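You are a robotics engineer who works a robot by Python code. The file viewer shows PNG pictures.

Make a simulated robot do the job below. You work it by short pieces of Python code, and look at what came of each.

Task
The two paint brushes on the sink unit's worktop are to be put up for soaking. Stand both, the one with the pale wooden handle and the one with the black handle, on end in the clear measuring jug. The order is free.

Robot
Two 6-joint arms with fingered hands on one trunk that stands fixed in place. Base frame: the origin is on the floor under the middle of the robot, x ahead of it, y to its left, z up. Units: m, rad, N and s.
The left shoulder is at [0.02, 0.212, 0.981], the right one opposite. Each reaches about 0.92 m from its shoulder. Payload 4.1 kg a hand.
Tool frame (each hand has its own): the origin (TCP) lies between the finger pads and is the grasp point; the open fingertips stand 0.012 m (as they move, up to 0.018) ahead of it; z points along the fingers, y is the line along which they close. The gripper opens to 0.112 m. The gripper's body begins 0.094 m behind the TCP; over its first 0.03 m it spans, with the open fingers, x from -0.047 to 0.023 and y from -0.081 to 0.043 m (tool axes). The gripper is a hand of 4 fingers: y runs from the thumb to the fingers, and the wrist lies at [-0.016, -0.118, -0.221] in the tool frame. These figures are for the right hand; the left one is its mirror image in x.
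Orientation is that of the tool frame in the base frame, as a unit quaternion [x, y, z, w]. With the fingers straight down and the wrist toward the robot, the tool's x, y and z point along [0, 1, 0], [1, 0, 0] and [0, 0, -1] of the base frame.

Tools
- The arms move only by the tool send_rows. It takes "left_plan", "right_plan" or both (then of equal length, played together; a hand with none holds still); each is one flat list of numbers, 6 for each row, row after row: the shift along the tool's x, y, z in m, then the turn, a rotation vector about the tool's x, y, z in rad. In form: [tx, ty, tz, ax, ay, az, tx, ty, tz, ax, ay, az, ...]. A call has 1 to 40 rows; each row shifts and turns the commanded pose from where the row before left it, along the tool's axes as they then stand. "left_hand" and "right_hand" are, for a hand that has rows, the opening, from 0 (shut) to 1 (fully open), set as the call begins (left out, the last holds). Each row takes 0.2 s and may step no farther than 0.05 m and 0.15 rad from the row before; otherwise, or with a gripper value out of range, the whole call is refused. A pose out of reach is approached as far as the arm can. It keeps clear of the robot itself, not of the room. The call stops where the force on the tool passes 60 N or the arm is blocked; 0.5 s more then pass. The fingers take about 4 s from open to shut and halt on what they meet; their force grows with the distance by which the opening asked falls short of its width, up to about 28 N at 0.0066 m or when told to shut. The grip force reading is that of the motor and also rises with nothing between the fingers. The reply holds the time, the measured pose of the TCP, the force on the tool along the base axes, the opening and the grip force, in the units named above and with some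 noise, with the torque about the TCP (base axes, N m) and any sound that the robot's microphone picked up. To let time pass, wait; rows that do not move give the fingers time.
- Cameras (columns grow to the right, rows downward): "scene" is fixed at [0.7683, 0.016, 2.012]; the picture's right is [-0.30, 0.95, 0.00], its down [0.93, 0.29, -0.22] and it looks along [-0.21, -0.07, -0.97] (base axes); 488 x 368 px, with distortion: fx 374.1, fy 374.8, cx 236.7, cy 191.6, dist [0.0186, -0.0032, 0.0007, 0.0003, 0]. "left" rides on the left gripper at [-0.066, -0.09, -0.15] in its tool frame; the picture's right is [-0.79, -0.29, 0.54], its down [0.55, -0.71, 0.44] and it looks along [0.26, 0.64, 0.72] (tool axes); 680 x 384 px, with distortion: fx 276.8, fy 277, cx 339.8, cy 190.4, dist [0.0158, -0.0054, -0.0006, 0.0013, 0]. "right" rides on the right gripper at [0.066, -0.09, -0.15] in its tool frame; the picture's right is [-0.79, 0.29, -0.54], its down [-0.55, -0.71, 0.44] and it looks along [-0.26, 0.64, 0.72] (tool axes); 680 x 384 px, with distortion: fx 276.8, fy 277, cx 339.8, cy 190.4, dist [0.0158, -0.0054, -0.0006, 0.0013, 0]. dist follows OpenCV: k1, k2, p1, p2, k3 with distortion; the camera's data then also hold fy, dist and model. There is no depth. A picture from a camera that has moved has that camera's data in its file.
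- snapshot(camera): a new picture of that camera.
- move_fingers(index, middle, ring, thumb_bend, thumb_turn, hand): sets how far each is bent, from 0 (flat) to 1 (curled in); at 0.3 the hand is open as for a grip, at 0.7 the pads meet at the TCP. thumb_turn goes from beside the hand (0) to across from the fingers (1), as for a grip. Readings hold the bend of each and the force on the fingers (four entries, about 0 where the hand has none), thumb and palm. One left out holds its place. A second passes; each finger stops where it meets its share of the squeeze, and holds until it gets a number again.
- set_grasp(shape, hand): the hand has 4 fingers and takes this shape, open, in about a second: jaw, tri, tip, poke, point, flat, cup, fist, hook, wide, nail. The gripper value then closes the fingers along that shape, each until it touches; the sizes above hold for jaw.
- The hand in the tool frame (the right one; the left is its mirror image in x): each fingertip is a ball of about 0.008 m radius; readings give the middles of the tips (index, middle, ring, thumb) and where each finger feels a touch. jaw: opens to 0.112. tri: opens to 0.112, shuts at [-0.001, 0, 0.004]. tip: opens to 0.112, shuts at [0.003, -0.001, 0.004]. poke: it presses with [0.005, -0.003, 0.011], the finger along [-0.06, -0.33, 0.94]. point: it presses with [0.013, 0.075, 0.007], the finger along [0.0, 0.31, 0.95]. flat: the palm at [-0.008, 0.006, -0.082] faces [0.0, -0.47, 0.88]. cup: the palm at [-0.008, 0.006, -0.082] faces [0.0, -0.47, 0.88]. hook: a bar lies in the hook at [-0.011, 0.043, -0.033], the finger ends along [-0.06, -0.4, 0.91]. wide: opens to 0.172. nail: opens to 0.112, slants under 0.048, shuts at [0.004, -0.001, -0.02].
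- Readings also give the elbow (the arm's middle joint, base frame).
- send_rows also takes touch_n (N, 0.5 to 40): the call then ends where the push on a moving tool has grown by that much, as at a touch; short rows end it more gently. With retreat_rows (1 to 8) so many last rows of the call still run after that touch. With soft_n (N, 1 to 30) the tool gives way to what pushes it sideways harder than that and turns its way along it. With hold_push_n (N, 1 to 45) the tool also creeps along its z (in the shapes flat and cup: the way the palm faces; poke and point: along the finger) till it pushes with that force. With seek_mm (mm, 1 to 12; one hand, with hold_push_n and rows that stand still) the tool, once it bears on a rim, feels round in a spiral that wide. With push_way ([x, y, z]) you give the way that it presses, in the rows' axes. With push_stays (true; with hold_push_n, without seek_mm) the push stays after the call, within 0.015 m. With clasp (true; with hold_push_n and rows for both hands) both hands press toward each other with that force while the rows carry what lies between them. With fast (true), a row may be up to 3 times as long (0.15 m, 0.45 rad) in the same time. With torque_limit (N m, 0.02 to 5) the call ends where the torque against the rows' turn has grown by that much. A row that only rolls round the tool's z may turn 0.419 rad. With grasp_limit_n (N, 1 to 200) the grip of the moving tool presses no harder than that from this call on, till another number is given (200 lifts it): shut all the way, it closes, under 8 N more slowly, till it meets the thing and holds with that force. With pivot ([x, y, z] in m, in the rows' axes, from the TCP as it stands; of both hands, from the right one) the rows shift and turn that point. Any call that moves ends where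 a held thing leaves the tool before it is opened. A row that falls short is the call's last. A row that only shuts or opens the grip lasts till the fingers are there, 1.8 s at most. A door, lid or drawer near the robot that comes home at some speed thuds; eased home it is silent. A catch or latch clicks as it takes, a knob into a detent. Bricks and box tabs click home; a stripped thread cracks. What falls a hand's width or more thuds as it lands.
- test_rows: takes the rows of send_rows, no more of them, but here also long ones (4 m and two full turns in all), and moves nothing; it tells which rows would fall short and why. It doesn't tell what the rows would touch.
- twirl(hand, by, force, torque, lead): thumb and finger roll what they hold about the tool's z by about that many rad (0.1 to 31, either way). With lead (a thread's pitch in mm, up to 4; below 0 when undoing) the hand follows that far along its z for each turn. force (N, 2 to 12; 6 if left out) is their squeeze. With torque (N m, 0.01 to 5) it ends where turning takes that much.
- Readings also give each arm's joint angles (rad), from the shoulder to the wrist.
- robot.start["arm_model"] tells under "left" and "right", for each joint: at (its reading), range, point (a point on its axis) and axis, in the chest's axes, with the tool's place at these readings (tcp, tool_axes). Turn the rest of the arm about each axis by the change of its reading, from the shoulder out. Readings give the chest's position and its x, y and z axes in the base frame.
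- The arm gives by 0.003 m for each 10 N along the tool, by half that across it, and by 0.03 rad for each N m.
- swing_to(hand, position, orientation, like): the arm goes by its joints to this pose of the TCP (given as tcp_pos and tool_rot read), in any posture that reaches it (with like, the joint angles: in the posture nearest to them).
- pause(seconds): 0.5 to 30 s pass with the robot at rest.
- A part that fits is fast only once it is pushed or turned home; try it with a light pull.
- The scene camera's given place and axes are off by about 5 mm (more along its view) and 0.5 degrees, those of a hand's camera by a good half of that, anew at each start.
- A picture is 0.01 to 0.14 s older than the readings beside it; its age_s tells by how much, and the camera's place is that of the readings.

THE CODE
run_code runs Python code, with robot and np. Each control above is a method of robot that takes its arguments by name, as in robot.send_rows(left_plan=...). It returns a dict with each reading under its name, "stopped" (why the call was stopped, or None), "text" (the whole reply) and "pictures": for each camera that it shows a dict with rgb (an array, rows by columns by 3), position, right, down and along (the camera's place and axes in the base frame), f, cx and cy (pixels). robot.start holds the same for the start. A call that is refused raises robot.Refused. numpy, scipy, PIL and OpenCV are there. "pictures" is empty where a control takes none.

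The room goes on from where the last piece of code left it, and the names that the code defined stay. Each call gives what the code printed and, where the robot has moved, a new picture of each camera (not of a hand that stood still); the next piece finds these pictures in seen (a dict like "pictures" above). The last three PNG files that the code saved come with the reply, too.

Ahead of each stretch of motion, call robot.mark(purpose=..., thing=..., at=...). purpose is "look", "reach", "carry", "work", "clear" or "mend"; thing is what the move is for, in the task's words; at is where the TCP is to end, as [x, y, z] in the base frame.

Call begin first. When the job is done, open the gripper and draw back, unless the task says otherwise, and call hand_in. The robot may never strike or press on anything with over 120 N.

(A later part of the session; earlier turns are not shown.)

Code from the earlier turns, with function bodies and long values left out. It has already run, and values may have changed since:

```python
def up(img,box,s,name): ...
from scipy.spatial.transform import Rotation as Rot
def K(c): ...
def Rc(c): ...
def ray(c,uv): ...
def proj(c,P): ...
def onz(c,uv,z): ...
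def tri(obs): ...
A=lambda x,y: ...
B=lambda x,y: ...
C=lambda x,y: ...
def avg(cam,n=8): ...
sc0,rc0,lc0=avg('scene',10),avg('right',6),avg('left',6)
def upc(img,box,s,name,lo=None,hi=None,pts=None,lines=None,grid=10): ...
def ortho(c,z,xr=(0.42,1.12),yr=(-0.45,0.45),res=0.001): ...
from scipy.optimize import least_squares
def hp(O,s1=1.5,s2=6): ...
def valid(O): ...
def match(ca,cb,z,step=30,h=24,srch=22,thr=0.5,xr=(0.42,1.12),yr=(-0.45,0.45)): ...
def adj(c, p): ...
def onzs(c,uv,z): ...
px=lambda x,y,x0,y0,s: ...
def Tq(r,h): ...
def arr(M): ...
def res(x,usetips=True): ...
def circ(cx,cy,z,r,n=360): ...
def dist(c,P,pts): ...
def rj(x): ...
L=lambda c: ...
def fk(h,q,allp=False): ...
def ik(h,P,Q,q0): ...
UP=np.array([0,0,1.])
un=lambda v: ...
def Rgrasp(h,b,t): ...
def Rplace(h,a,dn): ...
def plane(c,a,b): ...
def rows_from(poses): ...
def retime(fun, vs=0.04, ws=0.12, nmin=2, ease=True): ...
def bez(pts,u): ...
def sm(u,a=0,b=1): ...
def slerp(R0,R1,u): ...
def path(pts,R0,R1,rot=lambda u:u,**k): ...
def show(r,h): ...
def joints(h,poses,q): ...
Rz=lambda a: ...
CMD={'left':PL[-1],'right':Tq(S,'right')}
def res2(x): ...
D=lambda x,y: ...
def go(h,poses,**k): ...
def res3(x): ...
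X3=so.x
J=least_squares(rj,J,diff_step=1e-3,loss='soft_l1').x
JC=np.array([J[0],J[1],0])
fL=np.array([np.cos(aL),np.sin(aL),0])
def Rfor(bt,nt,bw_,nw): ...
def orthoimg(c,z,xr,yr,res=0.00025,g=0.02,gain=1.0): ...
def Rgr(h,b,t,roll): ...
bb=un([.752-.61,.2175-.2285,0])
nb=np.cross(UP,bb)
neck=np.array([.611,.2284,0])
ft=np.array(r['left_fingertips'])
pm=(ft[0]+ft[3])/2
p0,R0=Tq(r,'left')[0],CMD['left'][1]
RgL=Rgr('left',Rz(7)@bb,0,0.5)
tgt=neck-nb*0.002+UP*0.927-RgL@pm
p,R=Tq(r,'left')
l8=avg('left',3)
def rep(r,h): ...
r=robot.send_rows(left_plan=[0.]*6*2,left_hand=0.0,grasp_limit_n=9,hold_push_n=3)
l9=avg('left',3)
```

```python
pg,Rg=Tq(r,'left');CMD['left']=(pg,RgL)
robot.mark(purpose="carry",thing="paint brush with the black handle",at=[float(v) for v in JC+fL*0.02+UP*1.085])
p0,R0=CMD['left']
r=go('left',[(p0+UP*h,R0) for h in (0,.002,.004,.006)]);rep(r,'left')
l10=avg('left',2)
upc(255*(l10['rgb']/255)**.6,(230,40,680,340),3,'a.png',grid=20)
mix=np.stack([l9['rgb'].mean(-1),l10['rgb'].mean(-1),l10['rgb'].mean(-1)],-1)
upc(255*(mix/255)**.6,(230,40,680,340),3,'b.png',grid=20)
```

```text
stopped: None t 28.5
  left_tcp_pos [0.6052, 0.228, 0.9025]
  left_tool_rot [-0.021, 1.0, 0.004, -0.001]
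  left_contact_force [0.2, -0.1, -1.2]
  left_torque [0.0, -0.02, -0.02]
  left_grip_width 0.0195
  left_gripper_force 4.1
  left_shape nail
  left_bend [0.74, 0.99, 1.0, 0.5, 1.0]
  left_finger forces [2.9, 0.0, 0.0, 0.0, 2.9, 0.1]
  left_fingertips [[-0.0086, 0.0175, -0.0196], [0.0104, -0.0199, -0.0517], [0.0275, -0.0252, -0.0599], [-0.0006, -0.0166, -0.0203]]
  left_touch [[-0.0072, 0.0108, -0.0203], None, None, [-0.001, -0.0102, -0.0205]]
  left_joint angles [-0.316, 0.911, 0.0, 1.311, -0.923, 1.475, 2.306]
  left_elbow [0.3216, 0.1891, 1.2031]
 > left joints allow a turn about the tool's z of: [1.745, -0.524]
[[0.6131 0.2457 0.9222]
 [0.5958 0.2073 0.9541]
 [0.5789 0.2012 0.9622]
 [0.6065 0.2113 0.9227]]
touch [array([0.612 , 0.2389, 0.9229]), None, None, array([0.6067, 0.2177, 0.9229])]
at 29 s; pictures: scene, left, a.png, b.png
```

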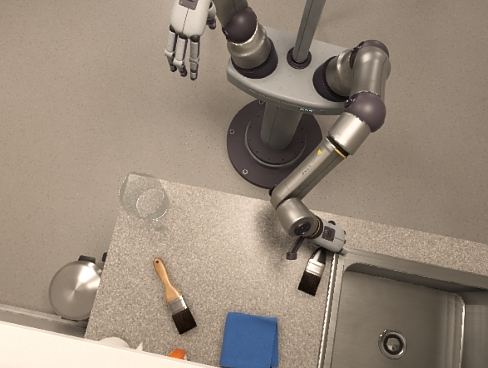

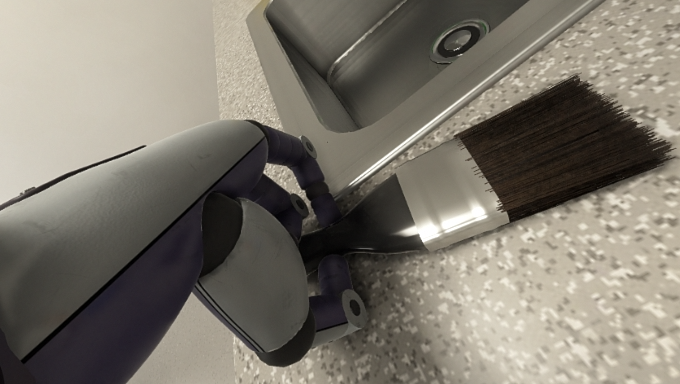

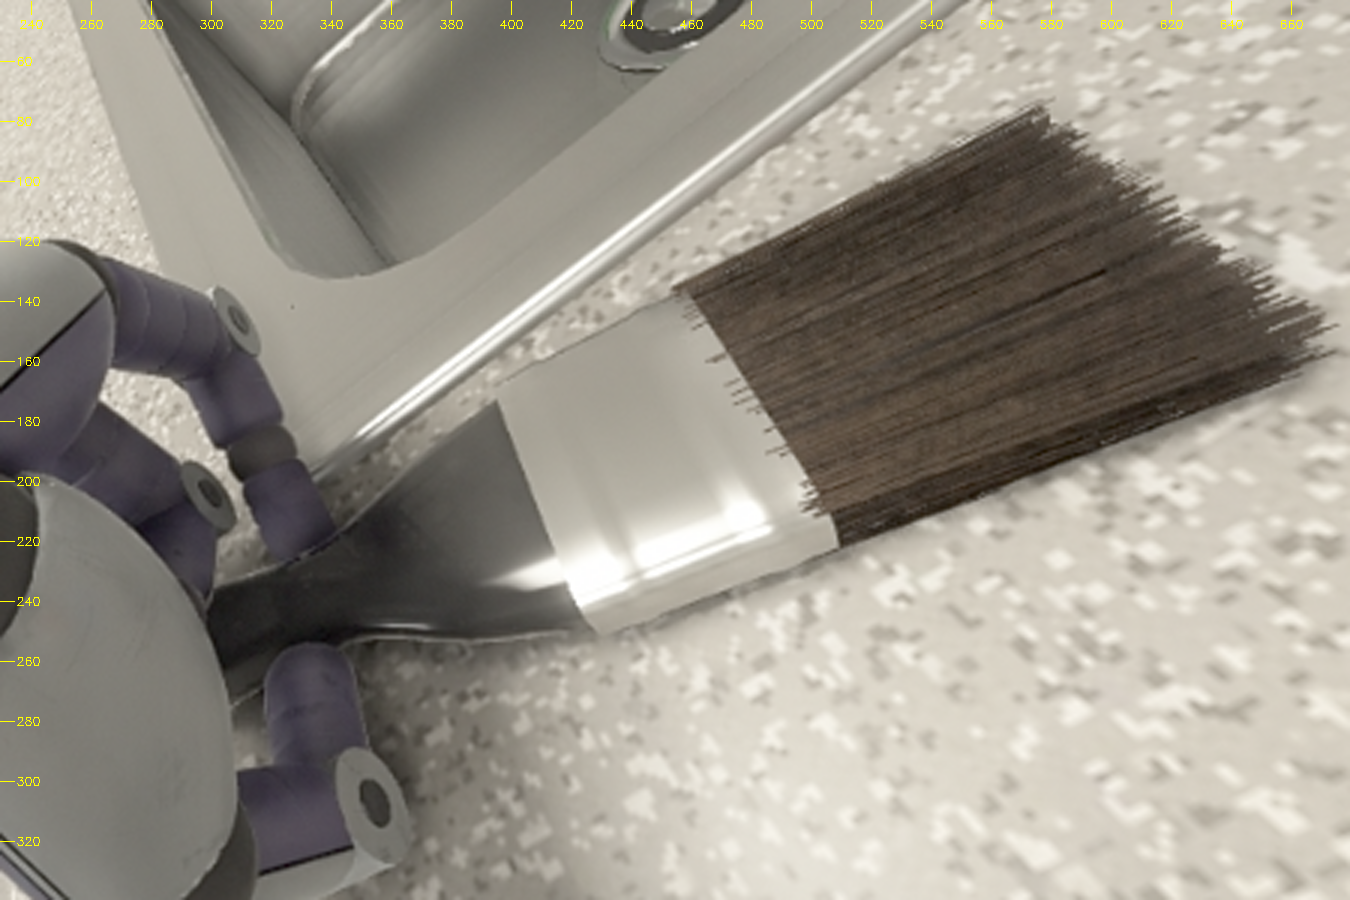

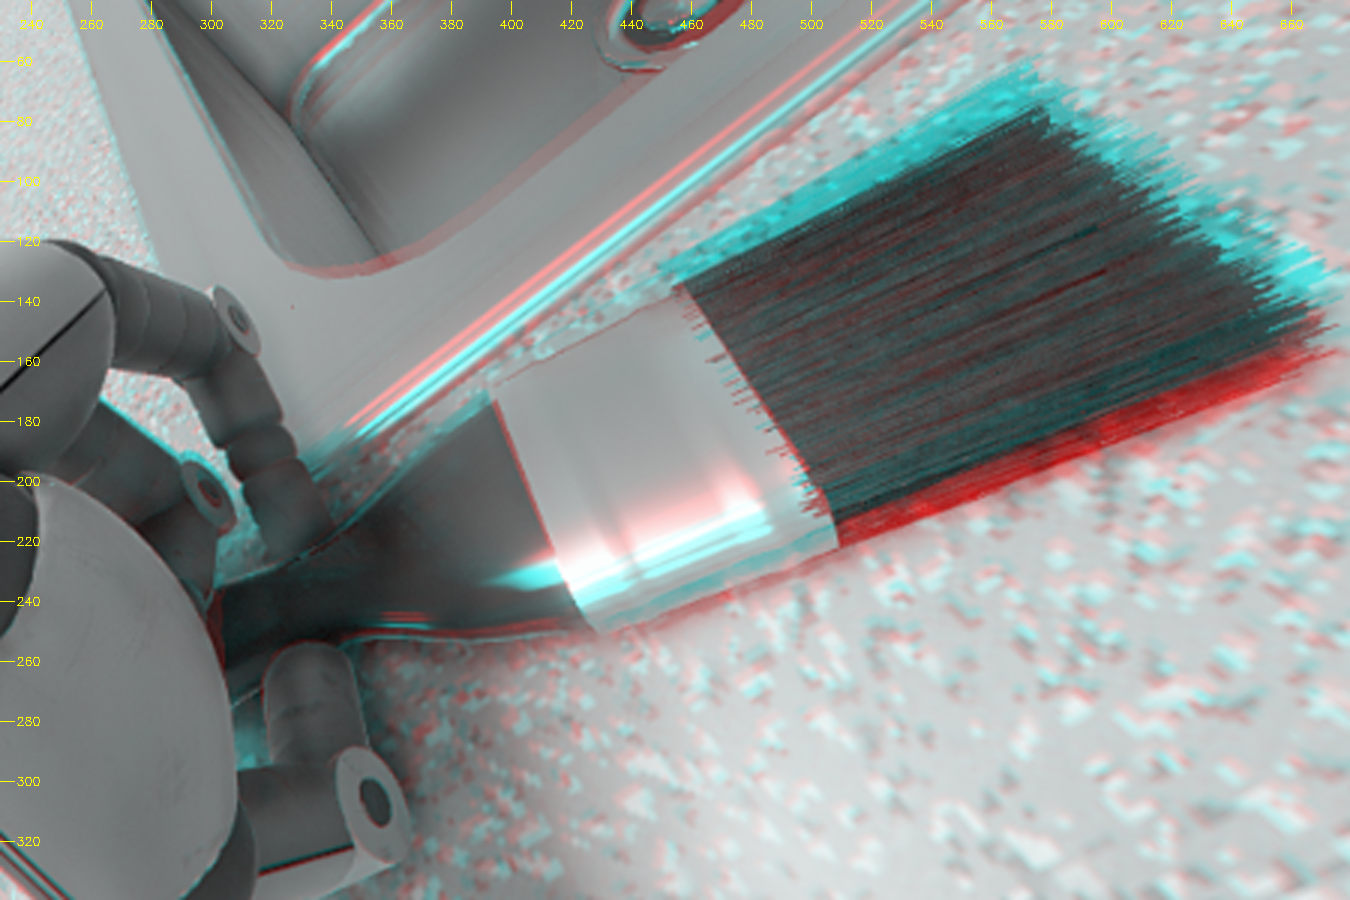

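```python
p0,R0=CMD['left']
tip0=np.array([.752,.2175,.914]);pin0=p0+R0@np.array([-.0045,0,-.020]);Lb=np.linalg.norm((tip0-pin0)[:2])
def arc(h): return UP*h+bb*(Lb-np.sqrt(Lb**2-h**2))-nb*h*0.15
r=go('left',[(p0+arc(h),R0) for h in (0,.003,.008,.014,.021,.028,.034,.038)]);rep(r,'left')
l11=avg('left',2)
upc(255*(l11['rgb']/255)**.6,(230,60,680,384),3,'a.png',grid=20)
```

```text
stopped: None t 30.4
  left_tcp_pos [0.6107, 0.219, 0.9397]
  left_tool_rot [-0.021, 1.0, 0.004, -0.002]
  left_contact_force [-0.3, 0.1, -1.1]
  left_torque [0.02, 0.06, 0.01]
  left_grip_width 0.0196
  left_gripper_force 8.8
  left_shape nail
  left_bend [0.74, 1.0, 1.0, 0.5, 1.0]
  left_finger forces [5.8, 0.0, 0.5, 0.1, 6.2, 0.0]
  left_fingertips [[-0.0086, 0.0175, -0.0196], [0.0104, -0.0207, -0.0539], [0.0282, -0.0246, -0.0628], [-0.0008, -0.0154, -0.0213]]
  left_touch [[-0.007, 0.0107, -0.0202], None, [0.0327, 0.0174, -0.0318], [-0.0007, -0.01, -0.02]]
  left_joint angles [-0.346, 0.915, 0.0, 1.185, -0.902, 1.569, 2.224]
  left_elbow [0.3173, 0.1792, 1.2051]
 > left joints allow a turn about the tool's z of: [1.571, -0.349]
[[0.6186 0.2367 0.9594]
 [0.6014 0.1975 0.9935]
 [0.5838 0.1927 1.0024]
 [0.6122 0.2035 0.9609]]
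touch [array([0.6173, 0.2298, 0.96  ]), None, array([0.5774, 0.2348, 0.9718]), array([0.6119, 0.2089, 0.9596])]
at 30 s; pictures: scene, left, a.png
```

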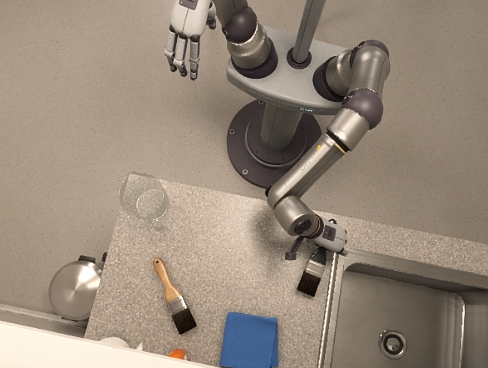

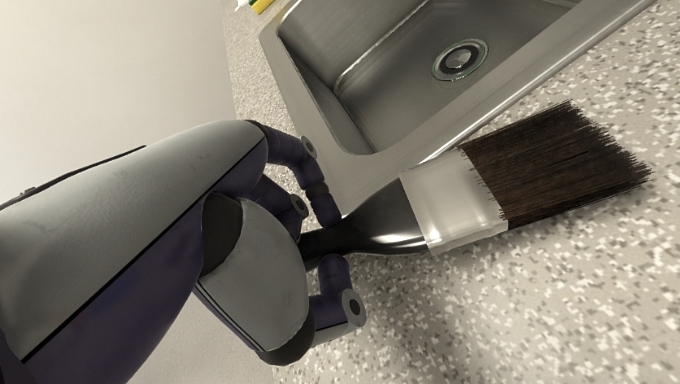

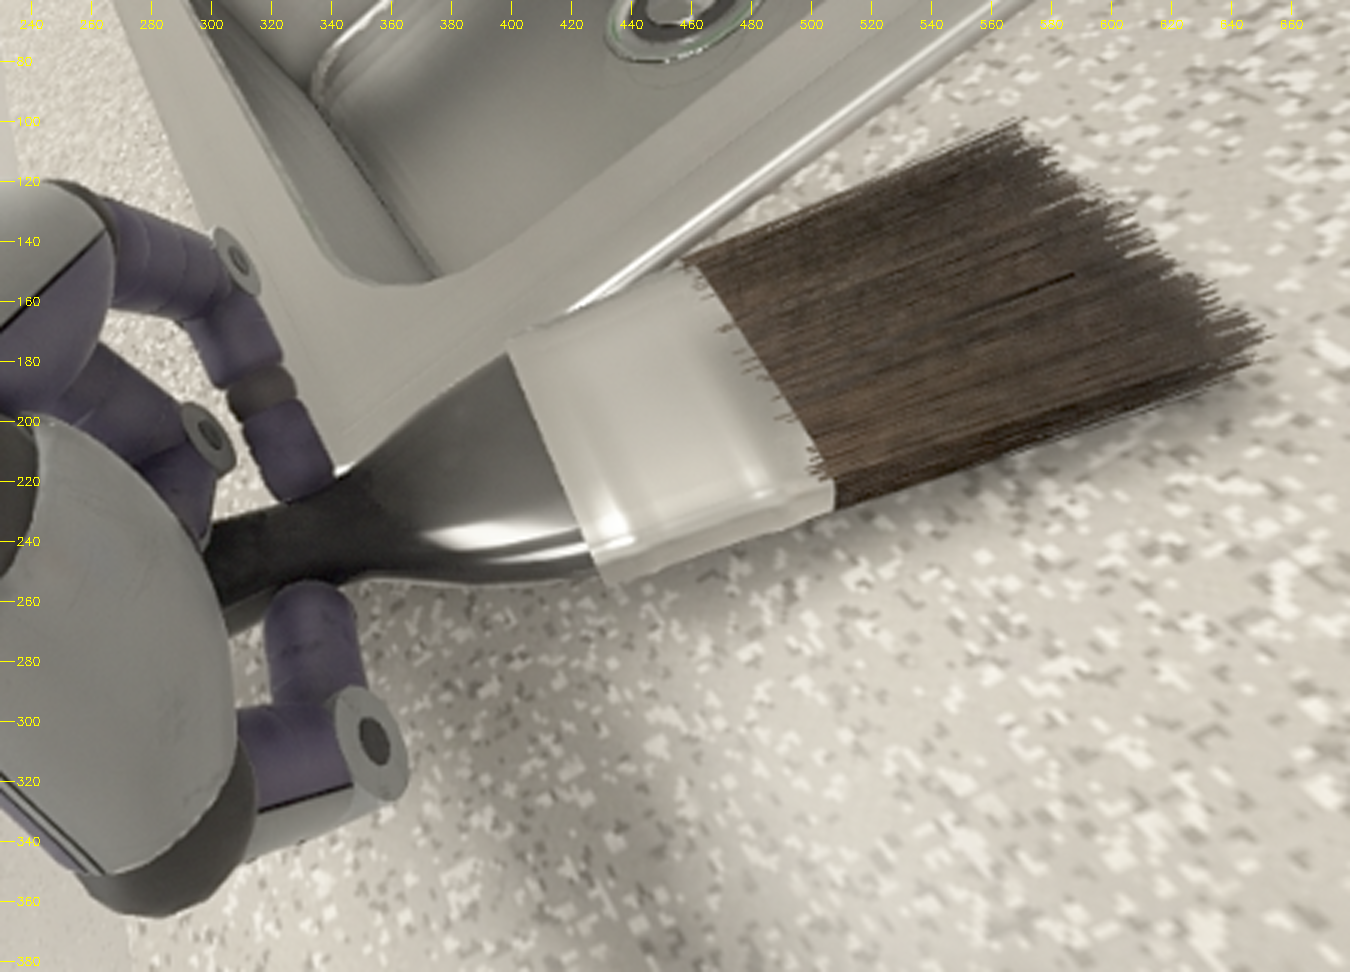

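```python
def res3(x): return np.r_[res2(x),(x[18]-0.910)/0.0005]
X3=least_squares(res3,X3,loss='soft_l1',f_scale=2,x_scale=0.01).x
CAL={'scene':X3[:6].copy(),'right':X3[6:12].copy(),'left':X3[12:18]+X3[24:30]};ZT=X3[18]
sc,rc,lc=adj(sc0,CAL['scene']),adj(rc0,CAL['right']),adj(lc0,X3[12:18])
J=least_squares(rj,J,diff_step=1e-3,loss='soft_l1').x;print('ZT',ZT,'jug',J);JC=np.array([J[0],J[1],0])
s11=adj(avg('scene',4),CAL['scene']);l11c=adj(l11,CAL['left'])
upc(s11['rgb'],(280,220,360,310),12,'a.png')
E=lambda x,y:(l11c,px(x,y,230,60,3))
for z in (0.92,0.93,0.94):print(z,onz(*E(1022,125),z),onz(*E(1265,345),z),proj(s11,[onz(*E(1022,125),z),onz(*E(1265,345),z)]).ravel())
```

```text
ZT 0.9101608474239175 jug [ 0.6391 -0.2928  0.0495  0.0592  1.0555]
0.92 [0.7715 0.2464 0.92  ] [0.7646 0.1893 0.92  ] [315.176  302.3409 296.2998 293.7651]
0.93 [0.7662 0.2398 0.93  ] [0.7598 0.1861 0.93  ] [314.0993 299.9842 296.2141 291.8684]
0.94 [0.7609 0.2332 0.94  ] [0.7549 0.183  0.94  ] [313.006  297.591  296.127  289.9413]
at 30 s; pictures: a.png
```

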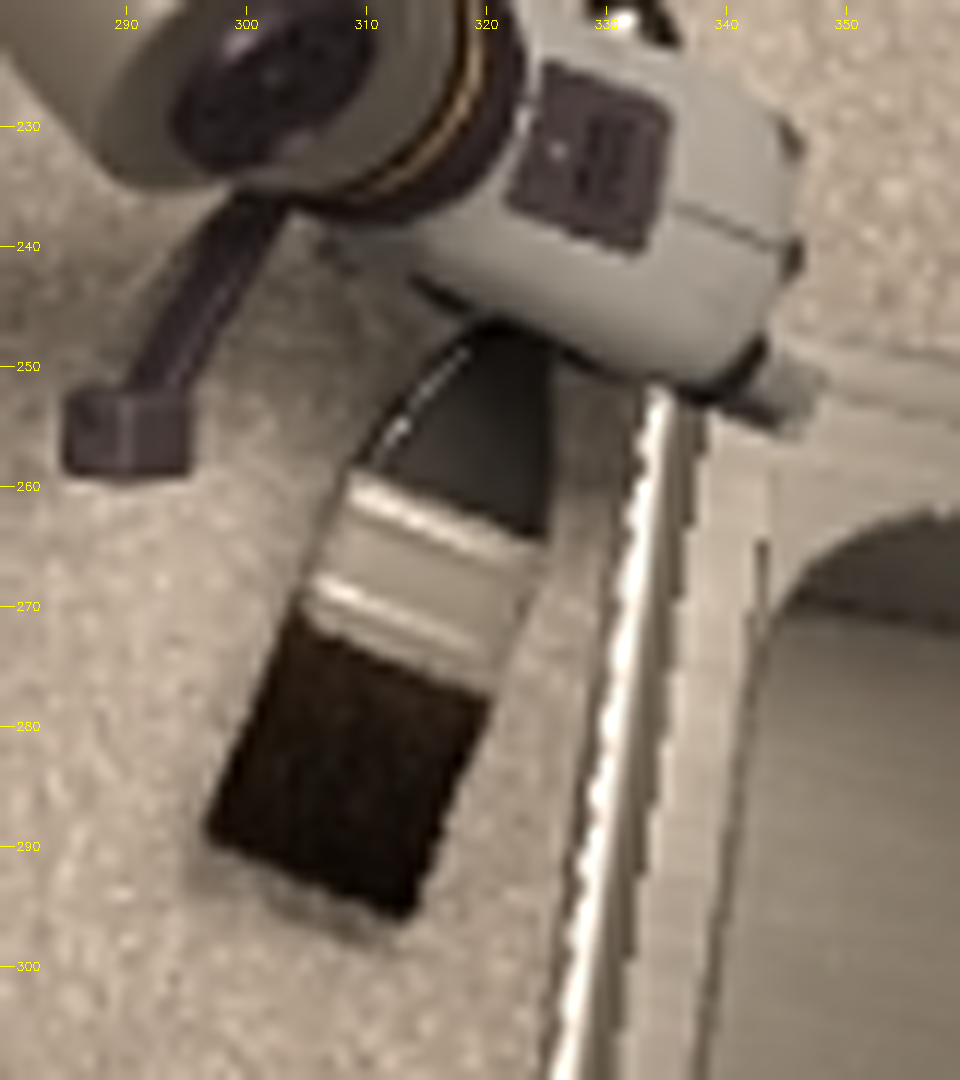

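```python
c1=tri([E(1022,125),(s11,px(413,922,280,220,12))]);c2=tri([E(1265,340),(s11,px(200,835,280,220,12))]);print(c1,c2)
p,R=Tq(r,'left');ft=np.array(r['left_fingertips']);pinL=(ft[0]+ft[3])/2
tipL=R.T@((c1[0]+c2[0])/2-UP*0.003-p);print(pinL,tipL,np.linalg.norm(tipL-pinL))
btL=un(tipL-pinL);print(btL);wt=R.T@un(c1[0]-c2[0]);print(wt)
ntL=un(np.cross(wt,btL));ntL*=np.sign(ntL[2]);print(ntL)
q0=np.array(r['left_joint angles'])
for a in (-22,-27,-32):
    fL=np.array([np.cos(np.radians(a)),np.sin(np.radians(a)),0])
    for lean,tz,off in ((0,J[4]+.035,0),(5,1.0,-.003),(10,ZT+.02,-.005)):
        ax=-UP*np.cos(np.radians(lean))-fL*np.sin(np.radians(lean))
        Rr=Rfor(btL,ntL,ax,fL);P=JC+fL*off+UP*tz-Rr@tipL
        q,e=ik('left',P,Rr,[-.63,.96,0,.85,-1.9,-.5,.1]);print(a,lean,P,q,round(e,4))
```

```text
(array([0.7583, 0.2328, 0.9431]), [array([-4.6, -0.4]), array([-0.6,  0.3])]) (array([0.7528, 0.1818, 0.9453]), [array([0.1, 0.1]), array([0., 0.])])
[-0.0047  0.0011 -0.0204] [-0.1442 -0.0178 -0.0022] 0.14197192463623648
[-0.9828 -0.1326  0.1283]
[-0.1476  0.9877  0.0505]
[ 0.1335 -0.0307  0.9906]
-22 0 [ 0.6587 -0.3     1.2344] [-0.6885  0.9763  0.      0.9978 -1.4115 -0.3371 -0.2764] 0.0
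-22 5 [ 0.6675 -0.3035  1.1415] [-0.6783  1.0198  0.      1.1332 -1.1187 -0.3627 -0.5577] 0.0
-22 10 [ 0.6769 -0.3073  1.0682] [-0.6496  1.1005  0.      1.1433 -1.0926 -0.3793 -0.568 ] 0.0
-27 0 [ 0.658  -0.3017  1.2344] [-0.6363  1.0161  0.      0.9034 -1.642  -0.4658 -0.0616] 0.0
-27 5 [ 0.6664 -0.306   1.1415] [-0.6261  1.0465  0.      1.0787 -1.3767 -0.4633 -0.3386] 0.0
-27 10 [ 0.6755 -0.3106  1.0682] [-0.5998  1.1274  0.      1.0883 -1.3554 -0.47   -0.3535] 0.0
-32 0 [ 0.6572 -0.3033  1.2344] [-0.5904  1.0894  0.      0.7289 -1.835  -0.613   0.1379] 0.0
-32 5 [ 0.6652 -0.3083  1.1415] [-0.5797  1.0915  0.      0.9749 -1.5906 -0.5757 -0.1501] 0.0
-32 10 [ 0.6738 -0.3137  1.0682] [-0.555   1.1718  0.      0.9846 -1.5815 -0.5743 -0.1622] 0.0
at 30 s; pictures: none, as the robot has not moved
```

```python
aL=-27;fL=np.array([np.cos(np.radians(aL)),np.sin(np.radians(aL)),0])
def place(bt,nt,tip,f,lean,tz,off,side=0):
    ax=-UP*np.cos(np.radians(lean))-f*np.sin(np.radians(lean))
    Rr=Rfor(bt,nt,ax,f);return JC+f*off+np.cross(UP,f)*side+UP*tz-Rr@tip,Rr
p0,R0=Tq(r,'left')[0],CMD['left'][1]
qs,_=ik('left',p0,R0,q0)
Pe,Re=place(btL,ntL,tipL,fL,3,J[4]+.035,0);qe,_=ik('left',Pe,Re,[-.63,.96,0,.85,-1.7,-.5,.1])
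q1,_=ik('left',p0+np.array([-.01,-.03,.11]),R0,qs)
q2=qe+(qs-qe)*0.25;P2,R2=fk('left',q2);q2b,_=ik('left',P2+UP*0.05,R2,q2);q2[:4]=q2b[:4]
fun=lambda u:fk('left',bez([qs,q1,q2,qe],u))
PC=retime(fun,vs=0.028,ws=0.10);print(len(PC))
JJ=joints('left',PC,qs)
pr,Rr_=Tq(r,'right');rh=np.vstack([np.array(r['right_fingertips']),[[0,0.04,-.06],[0,0,-.1],[.066,-.09,-.15],[-.016,-.118,-.221]]])@Rr_.T+pr
for (P,Q),j in zip(PC,JJ):
    tp=P+Q@tipL;pts=fk('left',j[:7],True)[2]
    arm=np.vstack([np.linspace(pts[3],pts[5],10),np.linspace(pts[5],P,8),[P+Q@[-.066,-.09,-.15]]])
    dm=np.linalg.norm(arm[:,None]-rh[None],axis=2).min()
    g=Q.T@-UP
    print(P,tp,'d_jug %.3f d_right %.3f'%(np.linalg.norm(tp[:2]-J[:2]),dm),'g(b,n,w) %.2f %.2f %.2f'%(g@btL,g@ntL,g@wt),j[[4,5,6,7]].round(2))
print(robot.test_rows(left_plan=rows_from(PC))['text'])
```

```text
41
[0.6107 0.219  0.9397] [0.7556 0.2077 0.9418] d_jug 0.514 d_right 0.362 g(b,n,w) 0.13 0.99 0.04 [-0.9   1.57  2.23  0.  ]
[0.6121 0.2172 0.9464] [0.7569 0.2054 0.9488] d_jug 0.512 d_right 0.359 g(b,n,w) 0.13 0.99 0.04 [-0.9   1.58  2.22  0.  ]
[0.6186 0.211  0.961 ] [0.763  0.1954 0.9652] d_jug 0.504 d_right 0.351 g(b,n,w) 0.12 0.99 0.04 [-0.91  1.6   2.18  0.  ]
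[0.6343 0.199  0.9798] [0.7769 0.1723 0.9887] d_jug 0.485 d_right 0.340 g(b,n,w) 0.08 1.00 0.03 [-0.94  1.58  2.1   0.  ]
[0.6514 0.1869 0.9945] [0.7905 0.1474 1.0086] d_jug 0.465 d_right 0.331 g(b,n,w) 0.05 1.00 0.03 [-0.97  1.54  2.04  0.  ]
[0.6675 0.1752 1.0072] [0.802  0.1232 1.0259] d_jug 0.447 d_right 0.323 g(b,n,w) 0.02 1.00 0.01 [-1.    1.49  1.97  0.  ]
[0.6829 0.1635 1.019 ] [0.8113 0.0994 1.0418] d_jug 0.428 d_right 0.316 g(b,n,w) -0.01 1.00 -0.02 [-1.03  1.44  1.91  0.  ]
[0.6974 0.1517 1.0306] [0.8187 0.076  1.0568] d_jug 0.410 d_right 0.309 g(b,n,w) -0.04 1.00 -0.05 [-1.07  1.38  1.86  0.  ]
[0.711  0.1395 1.0422] [0.8241 0.0528 1.0709] d_jug 0.392 d_right 0.303 g(b,n,w) -0.05 1.00 -0.08 [-1.1   1.32  1.8   0.  ]
[0.7237 0.1271 1.0537] [0.8276 0.0301 1.0841] d_jug 0.374 d_right 0.297 g(b,n,w) -0.07 0.99 -0.12 [-1.13  1.26  1.75  0.  ]
[0.7354 0.1143 1.0654] [0.8294 0.0078 1.0964] d_jug 0.356 d_right 0.292 g(b,n,w) -0.07 0.98 -0.17 [-1.16  1.2   1.7   0.  ]
[0.7461 0.101  1.0771] [ 0.8295 -0.014   1.1078] d_jug 0.338 d_right 0.287 g(b,n,w) -0.07 0.98 -0.21 [-1.19  1.14  1.64  0.  ]
[0.7558 0.0875 1.0887] [ 0.828  -0.0352  1.1181] d_jug 0.319 d_right 0.281 g(b,n,w) -0.06 0.96 -0.26 [-1.22  1.08  1.59  0.  ]
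[0.7644 0.0735 1.1004] [ 0.8251 -0.0557  1.1275] d_jug 0.301 d_right 0.276 g(b,n,w) -0.05 0.95 -0.30 [-1.25  1.02  1.54  0.  ]
[0.772  0.0592 1.112 ] [ 0.821  -0.0756  1.1358] d_jug 0.283 d_right 0.271 g(b,n,w) -0.03 0.94 -0.35 [-1.28  0.96  1.5   0.  ]
[0.7785 0.0445 1.1234] [ 0.8157 -0.0946  1.1429] d_jug 0.265 d_right 0.266 g(b,n,w) -0.00 0.92 -0.39 [-1.31  0.9   1.45  0.  ]
[0.7839 0.0295 1.1346] [ 0.8093 -0.1128  1.149 ] d_jug 0.248 d_right 0.261 g(b,n,w) 0.03 0.90 -0.44 [-1.34  0.84  1.4   0.  ]
[0.7883 0.0143 1.1455] [ 0.8022 -0.1302  1.1541] d_jug 0.230 d_right 0.256 g(b,n,w) 0.07 0.88 -0.47 [-1.37  0.78  1.35  0.  ]
[ 0.7916 -0.0013  1.1561] [ 0.7942 -0.1466  1.158 ] d_jug 0.213 d_right 0.252 g(b,n,w) 0.11 0.85 -0.51 [-1.4   0.72  1.31  0.  ]
[ 0.7938 -0.017   1.1664] [ 0.7857 -0.162   1.1609] d_jug 0.196 d_right 0.247 g(b,n,w) 0.16 0.82 -0.54 [-1.43  0.66  1.26  0.  ]
[ 0.7951 -0.0329  1.1762] [ 0.7768 -0.1765  1.1628] d_jug 0.180 d_right 0.243 g(b,n,w) 0.21 0.79 -0.57 [-1.46  0.6   1.22  0.  ]
[ 0.7953 -0.049   1.1856] [ 0.7674 -0.19    1.1638] d_jug 0.164 d_right 0.238 g(b,n,w) 0.26 0.76 -0.59 [-1.49  0.54  1.17  0.  ]
[ 0.7945 -0.0652  1.1944] [ 0.7579 -0.2025  1.1639] d_jug 0.149 d_right 0.234 g(b,n,w) 0.32 0.73 -0.60 [-1.52  0.47  1.13  0.  ]
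[ 0.7927 -0.0814  1.2027] [ 0.7482 -0.214   1.1631] d_jug 0.135 d_right 0.229 g(b,n,w) 0.38 0.69 -0.61 [-1.55  0.41  1.08  0.  ]
[ 0.79   -0.0977  1.2103] [ 0.7386 -0.2246  1.1616] d_jug 0.121 d_right 0.225 g(b,n,w) 0.44 0.65 -0.61 [-1.58  0.35  1.04  0.  ]
[ 0.7863 -0.1139  1.2173] [ 0.729  -0.2342  1.1593] d_jug 0.107 d_right 0.221 g(b,n,w) 0.49 0.61 -0.61 [-1.61  0.29  0.99  0.  ]
[ 0.7817 -0.1301  1.2236] [ 0.7195 -0.243   1.1564] d_jug 0.095 d_right 0.217 g(b,n,w) 0.55 0.57 -0.60 [-1.63  0.23  0.95  0.  ]
[ 0.7763 -0.1461  1.2292] [ 0.7103 -0.2508  1.153 ] d_jug 0.083 d_right 0.213 g(b,n,w) 0.61 0.53 -0.58 [-1.66  0.17  0.9   0.  ]
[ 0.7701 -0.1619  1.234 ] [ 0.7014 -0.2578  1.149 ] d_jug 0.071 d_right 0.209 g(b,n,w) 0.66 0.49 -0.55 [-1.69  0.11  0.86  0.  ]
[ 0.763  -0.1775  1.238 ] [ 0.6929 -0.2639  1.1446] d_jug 0.061 d_right 0.205 g(b,n,w) 0.72 0.44 -0.52 [-1.72  0.05  0.82  0.  ]
[ 0.7552 -0.1928  1.2413] [ 0.6847 -0.2694  1.1399] d_jug 0.051 d_right 0.201 g(b,n,w) 0.77 0.40 -0.49 [-1.75 -0.01  0.77  0.  ]
[ 0.7468 -0.2077  1.2437] [ 0.6771 -0.2741  1.1348] d_jug 0.042 d_right 0.197 g(b,n,w) 0.81 0.36 -0.45 [-1.78 -0.07  0.73  0.  ]
[ 0.7377 -0.2222  1.2453] [ 0.6699 -0.2782  1.1295] d_jug 0.034 d_right 0.193 g(b,n,w) 0.85 0.31 -0.40 [-1.81 -0.13  0.68  0.  ]
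[ 0.728  -0.2362  1.246 ] [ 0.6633 -0.2817  1.1241] d_jug 0.027 d_right 0.189 g(b,n,w) 0.89 0.27 -0.35 [-1.84 -0.19  0.64  0.  ]
[ 0.7178 -0.2497  1.2459] [ 0.6573 -0.2847  1.1185] d_jug 0.020 d_right 0.186 g(b,n,w) 0.92 0.23 -0.30 [-1.87 -0.25  0.59  0.  ]
[ 0.7072 -0.2625  1.2449] [ 0.6519 -0.2871  1.1128] d_jug 0.014 d_right 0.182 g(b,n,w) 0.95 0.19 -0.24 [-1.89 -0.31  0.55  0.  ]
[ 0.6963 -0.2747  1.2431] [ 0.6473 -0.2892  1.107 ] d_jug 0.009 d_right 0.179 g(b,n,w) 0.97 0.15 -0.17 [-1.92 -0.37  0.5   0.  ]
[ 0.6852 -0.2861  1.2404] [ 0.6434 -0.2908  1.1013] d_jug 0.005 d_right 0.176 g(b,n,w) 0.98 0.12 -0.11 [-1.95 -0.43  0.45  0.  ]
[ 0.6742 -0.2966  1.2369] [ 0.6406 -0.292   1.0956] d_jug 0.002 d_right 0.173 g(b,n,w) 0.99 0.08 -0.04 [-1.98 -0.49  0.4   0.  ]
[ 0.6674 -0.3027  1.2343] [ 0.6394 -0.2926  1.092 ] d_jug 0.000 d_right 0.172 g(b,n,w) 1.00 0.06 0.00 [-2.   -0.52  0.37  0.  ]
[ 0.6647 -0.3051  1.2331] [ 0.6391 -0.2928  1.0906] d_jug 0.000 d_right 0.171 g(b,n,w) 1.00 0.05 0.02 [-2.01 -0.54  0.36  0.  ]
every row is in reach
left fingertips at the last pose, as now bent (base frame): [[0.637, -0.307, 1.233], [0.63, -0.258, 1.253], [0.628, -0.249, 1.271], [0.653, -0.278, 1.236]]
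at 30 s; pictures: scene
```

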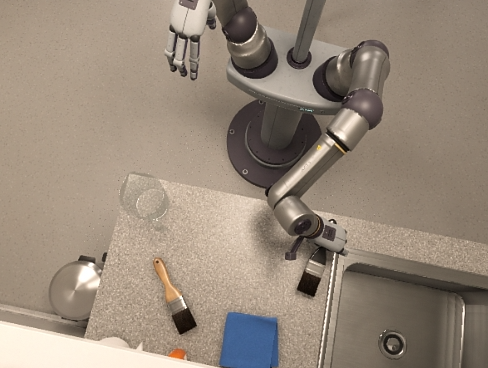

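```python
q2=qe+(qs-qe)*0.25;P2,R2=fk('left',q2);q2b,_=ik('left',P2+UP*0.03,R2,q2);q2[:4]=q2b[:4]
PC=retime(fun,vs=0.03,ws=0.12);print(len(PC),min((P+Q@tipL)[2] for P,Q in PC if np.linalg.norm((P+Q@tipL)[:2]-J[:2])<0.15))
tt=robot.test_rows(left_plan=rows_from(PC))['text'];print(tt)
if tt.startswith('every row'):
    robot.mark(purpose="carry",thing="paint brush with the black handle",at=[0.67,-0.308,1.07])
    r=go('left',PC);rep(r,'left')
    p,R=Tq(r,'left');print(p-PC[-1][0],np.degrees(Rot.from_matrix(PC[-1][1].T@R).as_rotvec()))
    l12=adj(avg('left',4),CAL['left']);r12=adj(avg('right',4),CAL['right']);s12=adj(avg('scene',4),CAL['scene'])
    tp=p+R@tipL;pts=np.array([tp+R@wt*.025,tp-R@wt*.025])
    upc(l12['rgb'],(200,0,680,384),3,'a.png',grid=20,pts=proj(l12,pts),lines=L(l12))
    upc(r12['rgb'],(220,0,480,240),4,'b.png',grid=20,pts=proj(r12,pts),lines=L(r12))
```

```text
35 1.0905502822563498
every row is in reach
left fingertips at the last pose, as now bent (base frame): [[0.637, -0.307, 1.233], [0.63, -0.258, 1.253], [0.628, -0.249, 1.27], [0.654, -0.278, 1.236]]
stopped: None t 37.7
  left_tcp_pos [0.6643, -0.3033, 1.2344]
  left_tool_rot [0.754, -0.148, 0.606, 0.207]
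  left_contact_force [-0.1, 0.0, -1.5]
  left_torque [-0.02, -0.06, 0.0]
  left_grip_width 0.0195
  left_gripper_force 8.9
  left_shape nail
  left_bend [0.74, 1.0, 1.0, 0.5, 1.0]
  left_finger forces [7.0, 0.1, 0.0, 0.0, 6.8, 0.1]
  left_fingertips [[-0.0086, 0.0175, -0.0196], [0.0113, -0.019, -0.055], [0.0282, -0.0246, -0.0628], [-0.0008, -0.0154, -0.0213]]
  left_touch [[-0.0064, 0.0122, -0.0206], None, None, [-0.0011, -0.009, -0.0209]]
  left_joint angles [-0.602, 1.105, 0.0, 0.66, -1.998, -0.541, 0.344]
  left_elbow [0.31, 0.0723, 1.1751]
 > left joints allow a turn about the tool's z of: [0.0, 0.0]
[[ 0.6374 -0.3091  1.2319]
 [ 0.6289 -0.2594  1.2528]
 [ 0.6287 -0.2503  1.2699]
 [ 0.6533 -0.2795  1.2354]]
touch [array([ 0.6395, -0.304 ,  1.2335]), None, None, array([ 0.6505, -0.2852,  1.2359])]
[-0.0004  0.0018  0.0013] [-0.1672 -0.0368  0.1105]
at 38 s; pictures: scene, left, a.png, b.png
```

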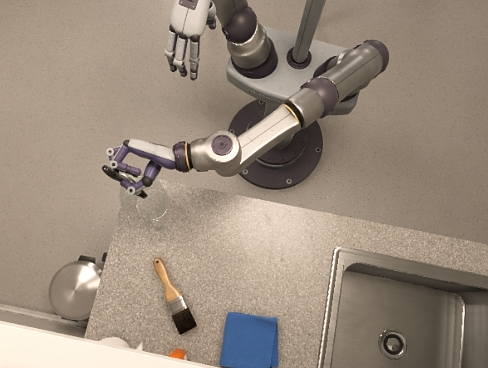

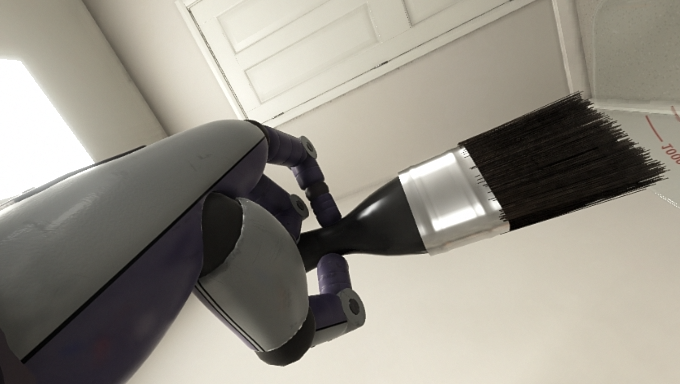

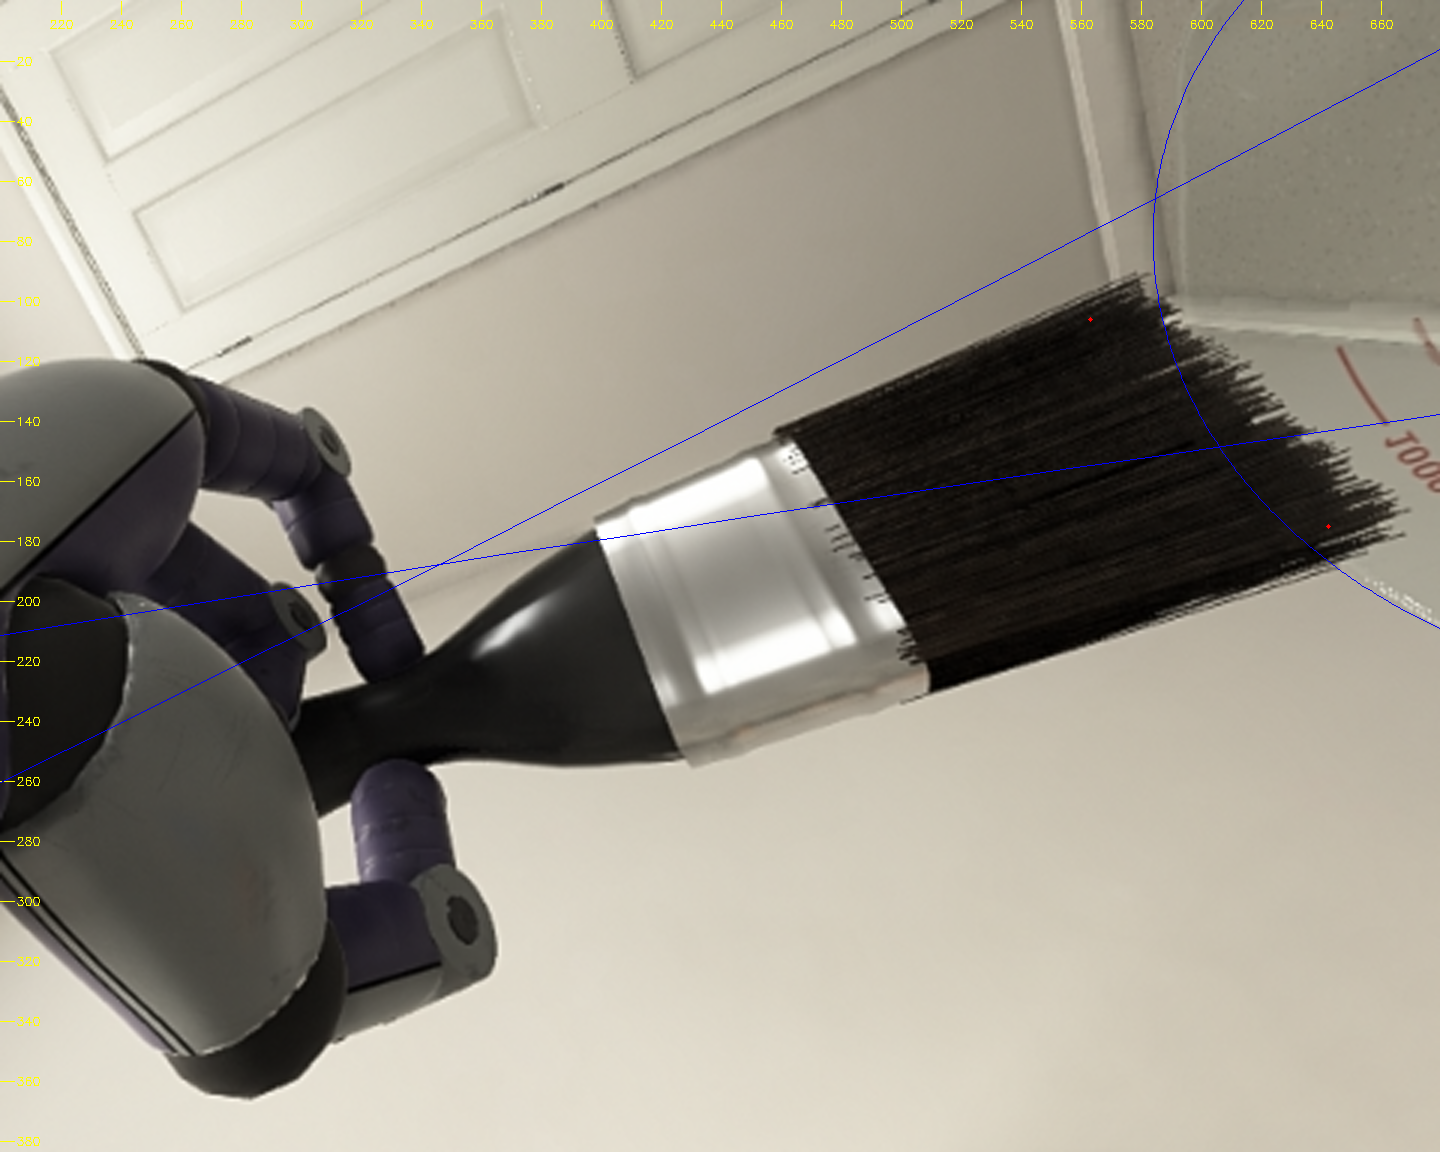

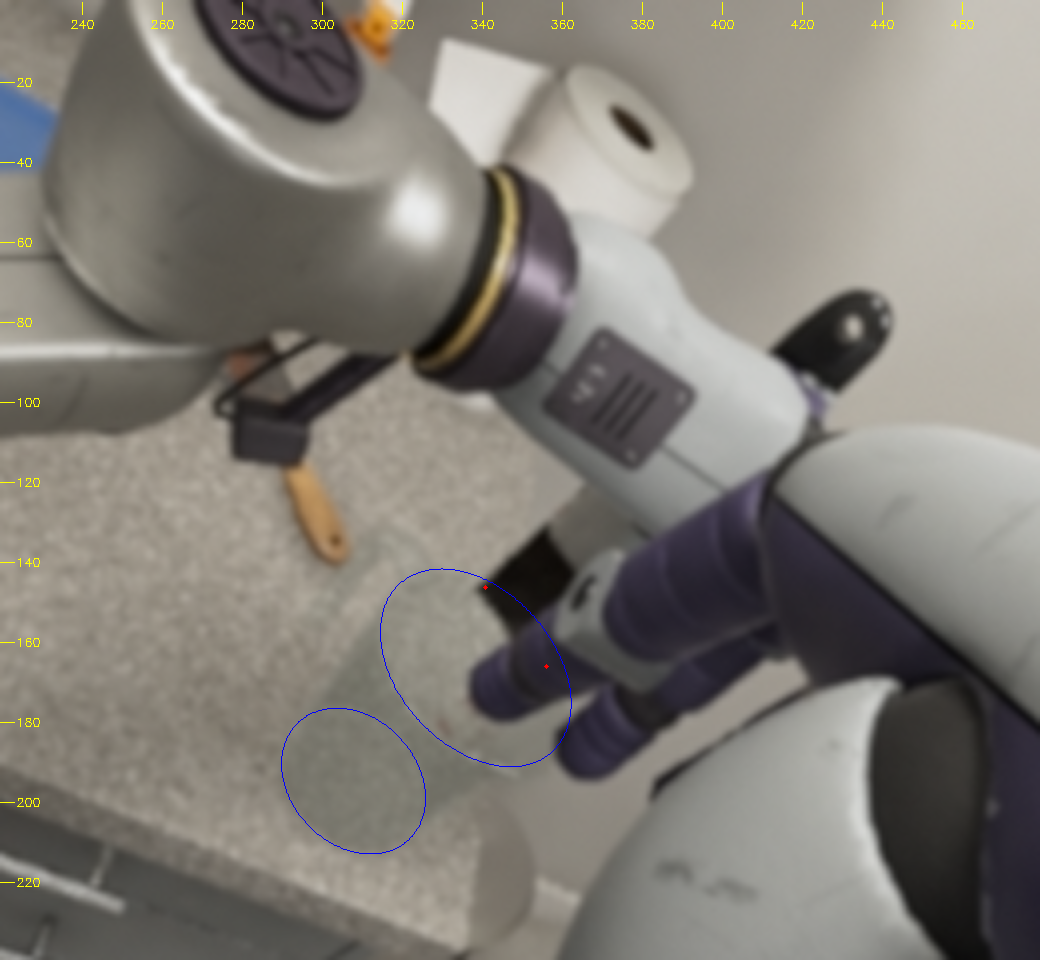

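```python
rim_l2=[px(*p_,200,0,3) for p_ in [(1180,230),(1182,290),(1365,581),(1400,598),(1435,616)]]
def front(c,P):
    q=(P-c['position'])@Rc(c).T;return P[q[:,2]>0.4*np.linalg.norm(q,axis=1)]
def rj2(x): return np.r_[rj(x),np.array(dist(l12,front(l12,circ(x[0],x[1],x[4],x[3],4000)),rim_l2))/3]
J2=least_squares(rj2,J,diff_step=1e-3,loss='soft_l1').x;print(J,J2,rj2(J2)[-5:]*3)
L=lambda c:[proj(c,a) for a in (front(c,circ(J[0],J[1],ZT+.003,J[2])),front(c,circ(J[0],J[1],J[4],J[3]))) if len(a)>1]
p0,R0=Tq(r,'left')[0],CMD['left'][1]
Pf,Rf=place(btL,ntL,tipL,fL,8,0.931,0.012);print('pinch',Pf+Rf@pinL)
PD=path([p0,(p0+Pf)/2,Pf],R0,Rf,vs=0.02);print(len(PD));print(joints('left',PD,r['left_joint angles'])[[0,len(PD)//2,-1]])
robot.mark(purpose="carry",thing="paint brush with the black handle",at=[float(v) for v in Pf])
r=go('left',PD);rep(r,'left')
l13=adj(avg('left',3),CAL['left']);r13=adj(avg('right',3),CAL['right']);s13=adj(avg('scene',4),CAL['scene'])
upc(l13['rgb'],(200,0,680,384),3,'a.png',grid=20,lines=L(l13))
upc(s13['rgb'],(90,130,230,250),8,'b.png',grid=20,lines=L(s13))
```

```text
[ 0.6391 -0.2928  0.0495  0.0592  1.0555] [ 0.6398 -0.2926  0.0498  0.0586  1.054 ] [5.3226 4.7485 0.8362 0.5184 0.7191]
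pinch [ 0.6674 -0.3072  1.0716]
12
[[-0.6031  1.1074  0.      0.6558 -1.9998 -0.5358  0.3462  0.    ]
 [-0.6071  1.1016  0.      0.9533 -1.5508 -0.468  -0.1506  0.    ]
 [-0.5931  1.1746  0.      1.0045 -1.3796 -0.4812 -0.3407  0.    ]]
stopped: None t 40.3
  left_tcp_pos [0.6861, -0.3147, 1.0706]
  left_tool_rot [0.78, -0.15, 0.575, 0.198]
  left_contact_force [-0.5, 0.2, 0.4]
  left_torque [-0.03, 0.02, 0.01]
  left_grip_width 0.0195
  left_gripper_force 9.5
  left_shape nail
  left_bend [0.74, 1.0, 1.0, 0.5, 1.0]
  left_finger forces [7.0, 0.0, 0.0, 0.0, 6.8, 0.0]
  left_fingertips [[-0.0086, 0.0175, -0.0196], [0.0113, -0.019, -0.055], [0.0282, -0.0246, -0.0628], [-0.0008, -0.0154, -0.0213]]
  left_touch [[-0.0072, 0.0121, -0.0202], None, None, [-0.0004, -0.009, -0.0211]]
  left_joint angles [-0.592, 1.171, 0.0, 1.009, -1.372, -0.483, -0.349]
  left_elbow [0.3139, 0.0619, 1.1521]
 > left joints allow a turn about the tool's z of: [0.0, -2.443]
[[ 0.6591 -0.3206  1.0699]
 [ 0.6522 -0.2717  1.0932]
 [ 0.6532 -0.2631  1.1106]
 [ 0.6751 -0.2909  1.0733]]
touch [array([ 0.6615, -0.3155,  1.0706]), None, None, array([ 0.6725, -0.2967,  1.0745])]
at 40 s; pictures: scene, left, a.png, b.png
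```

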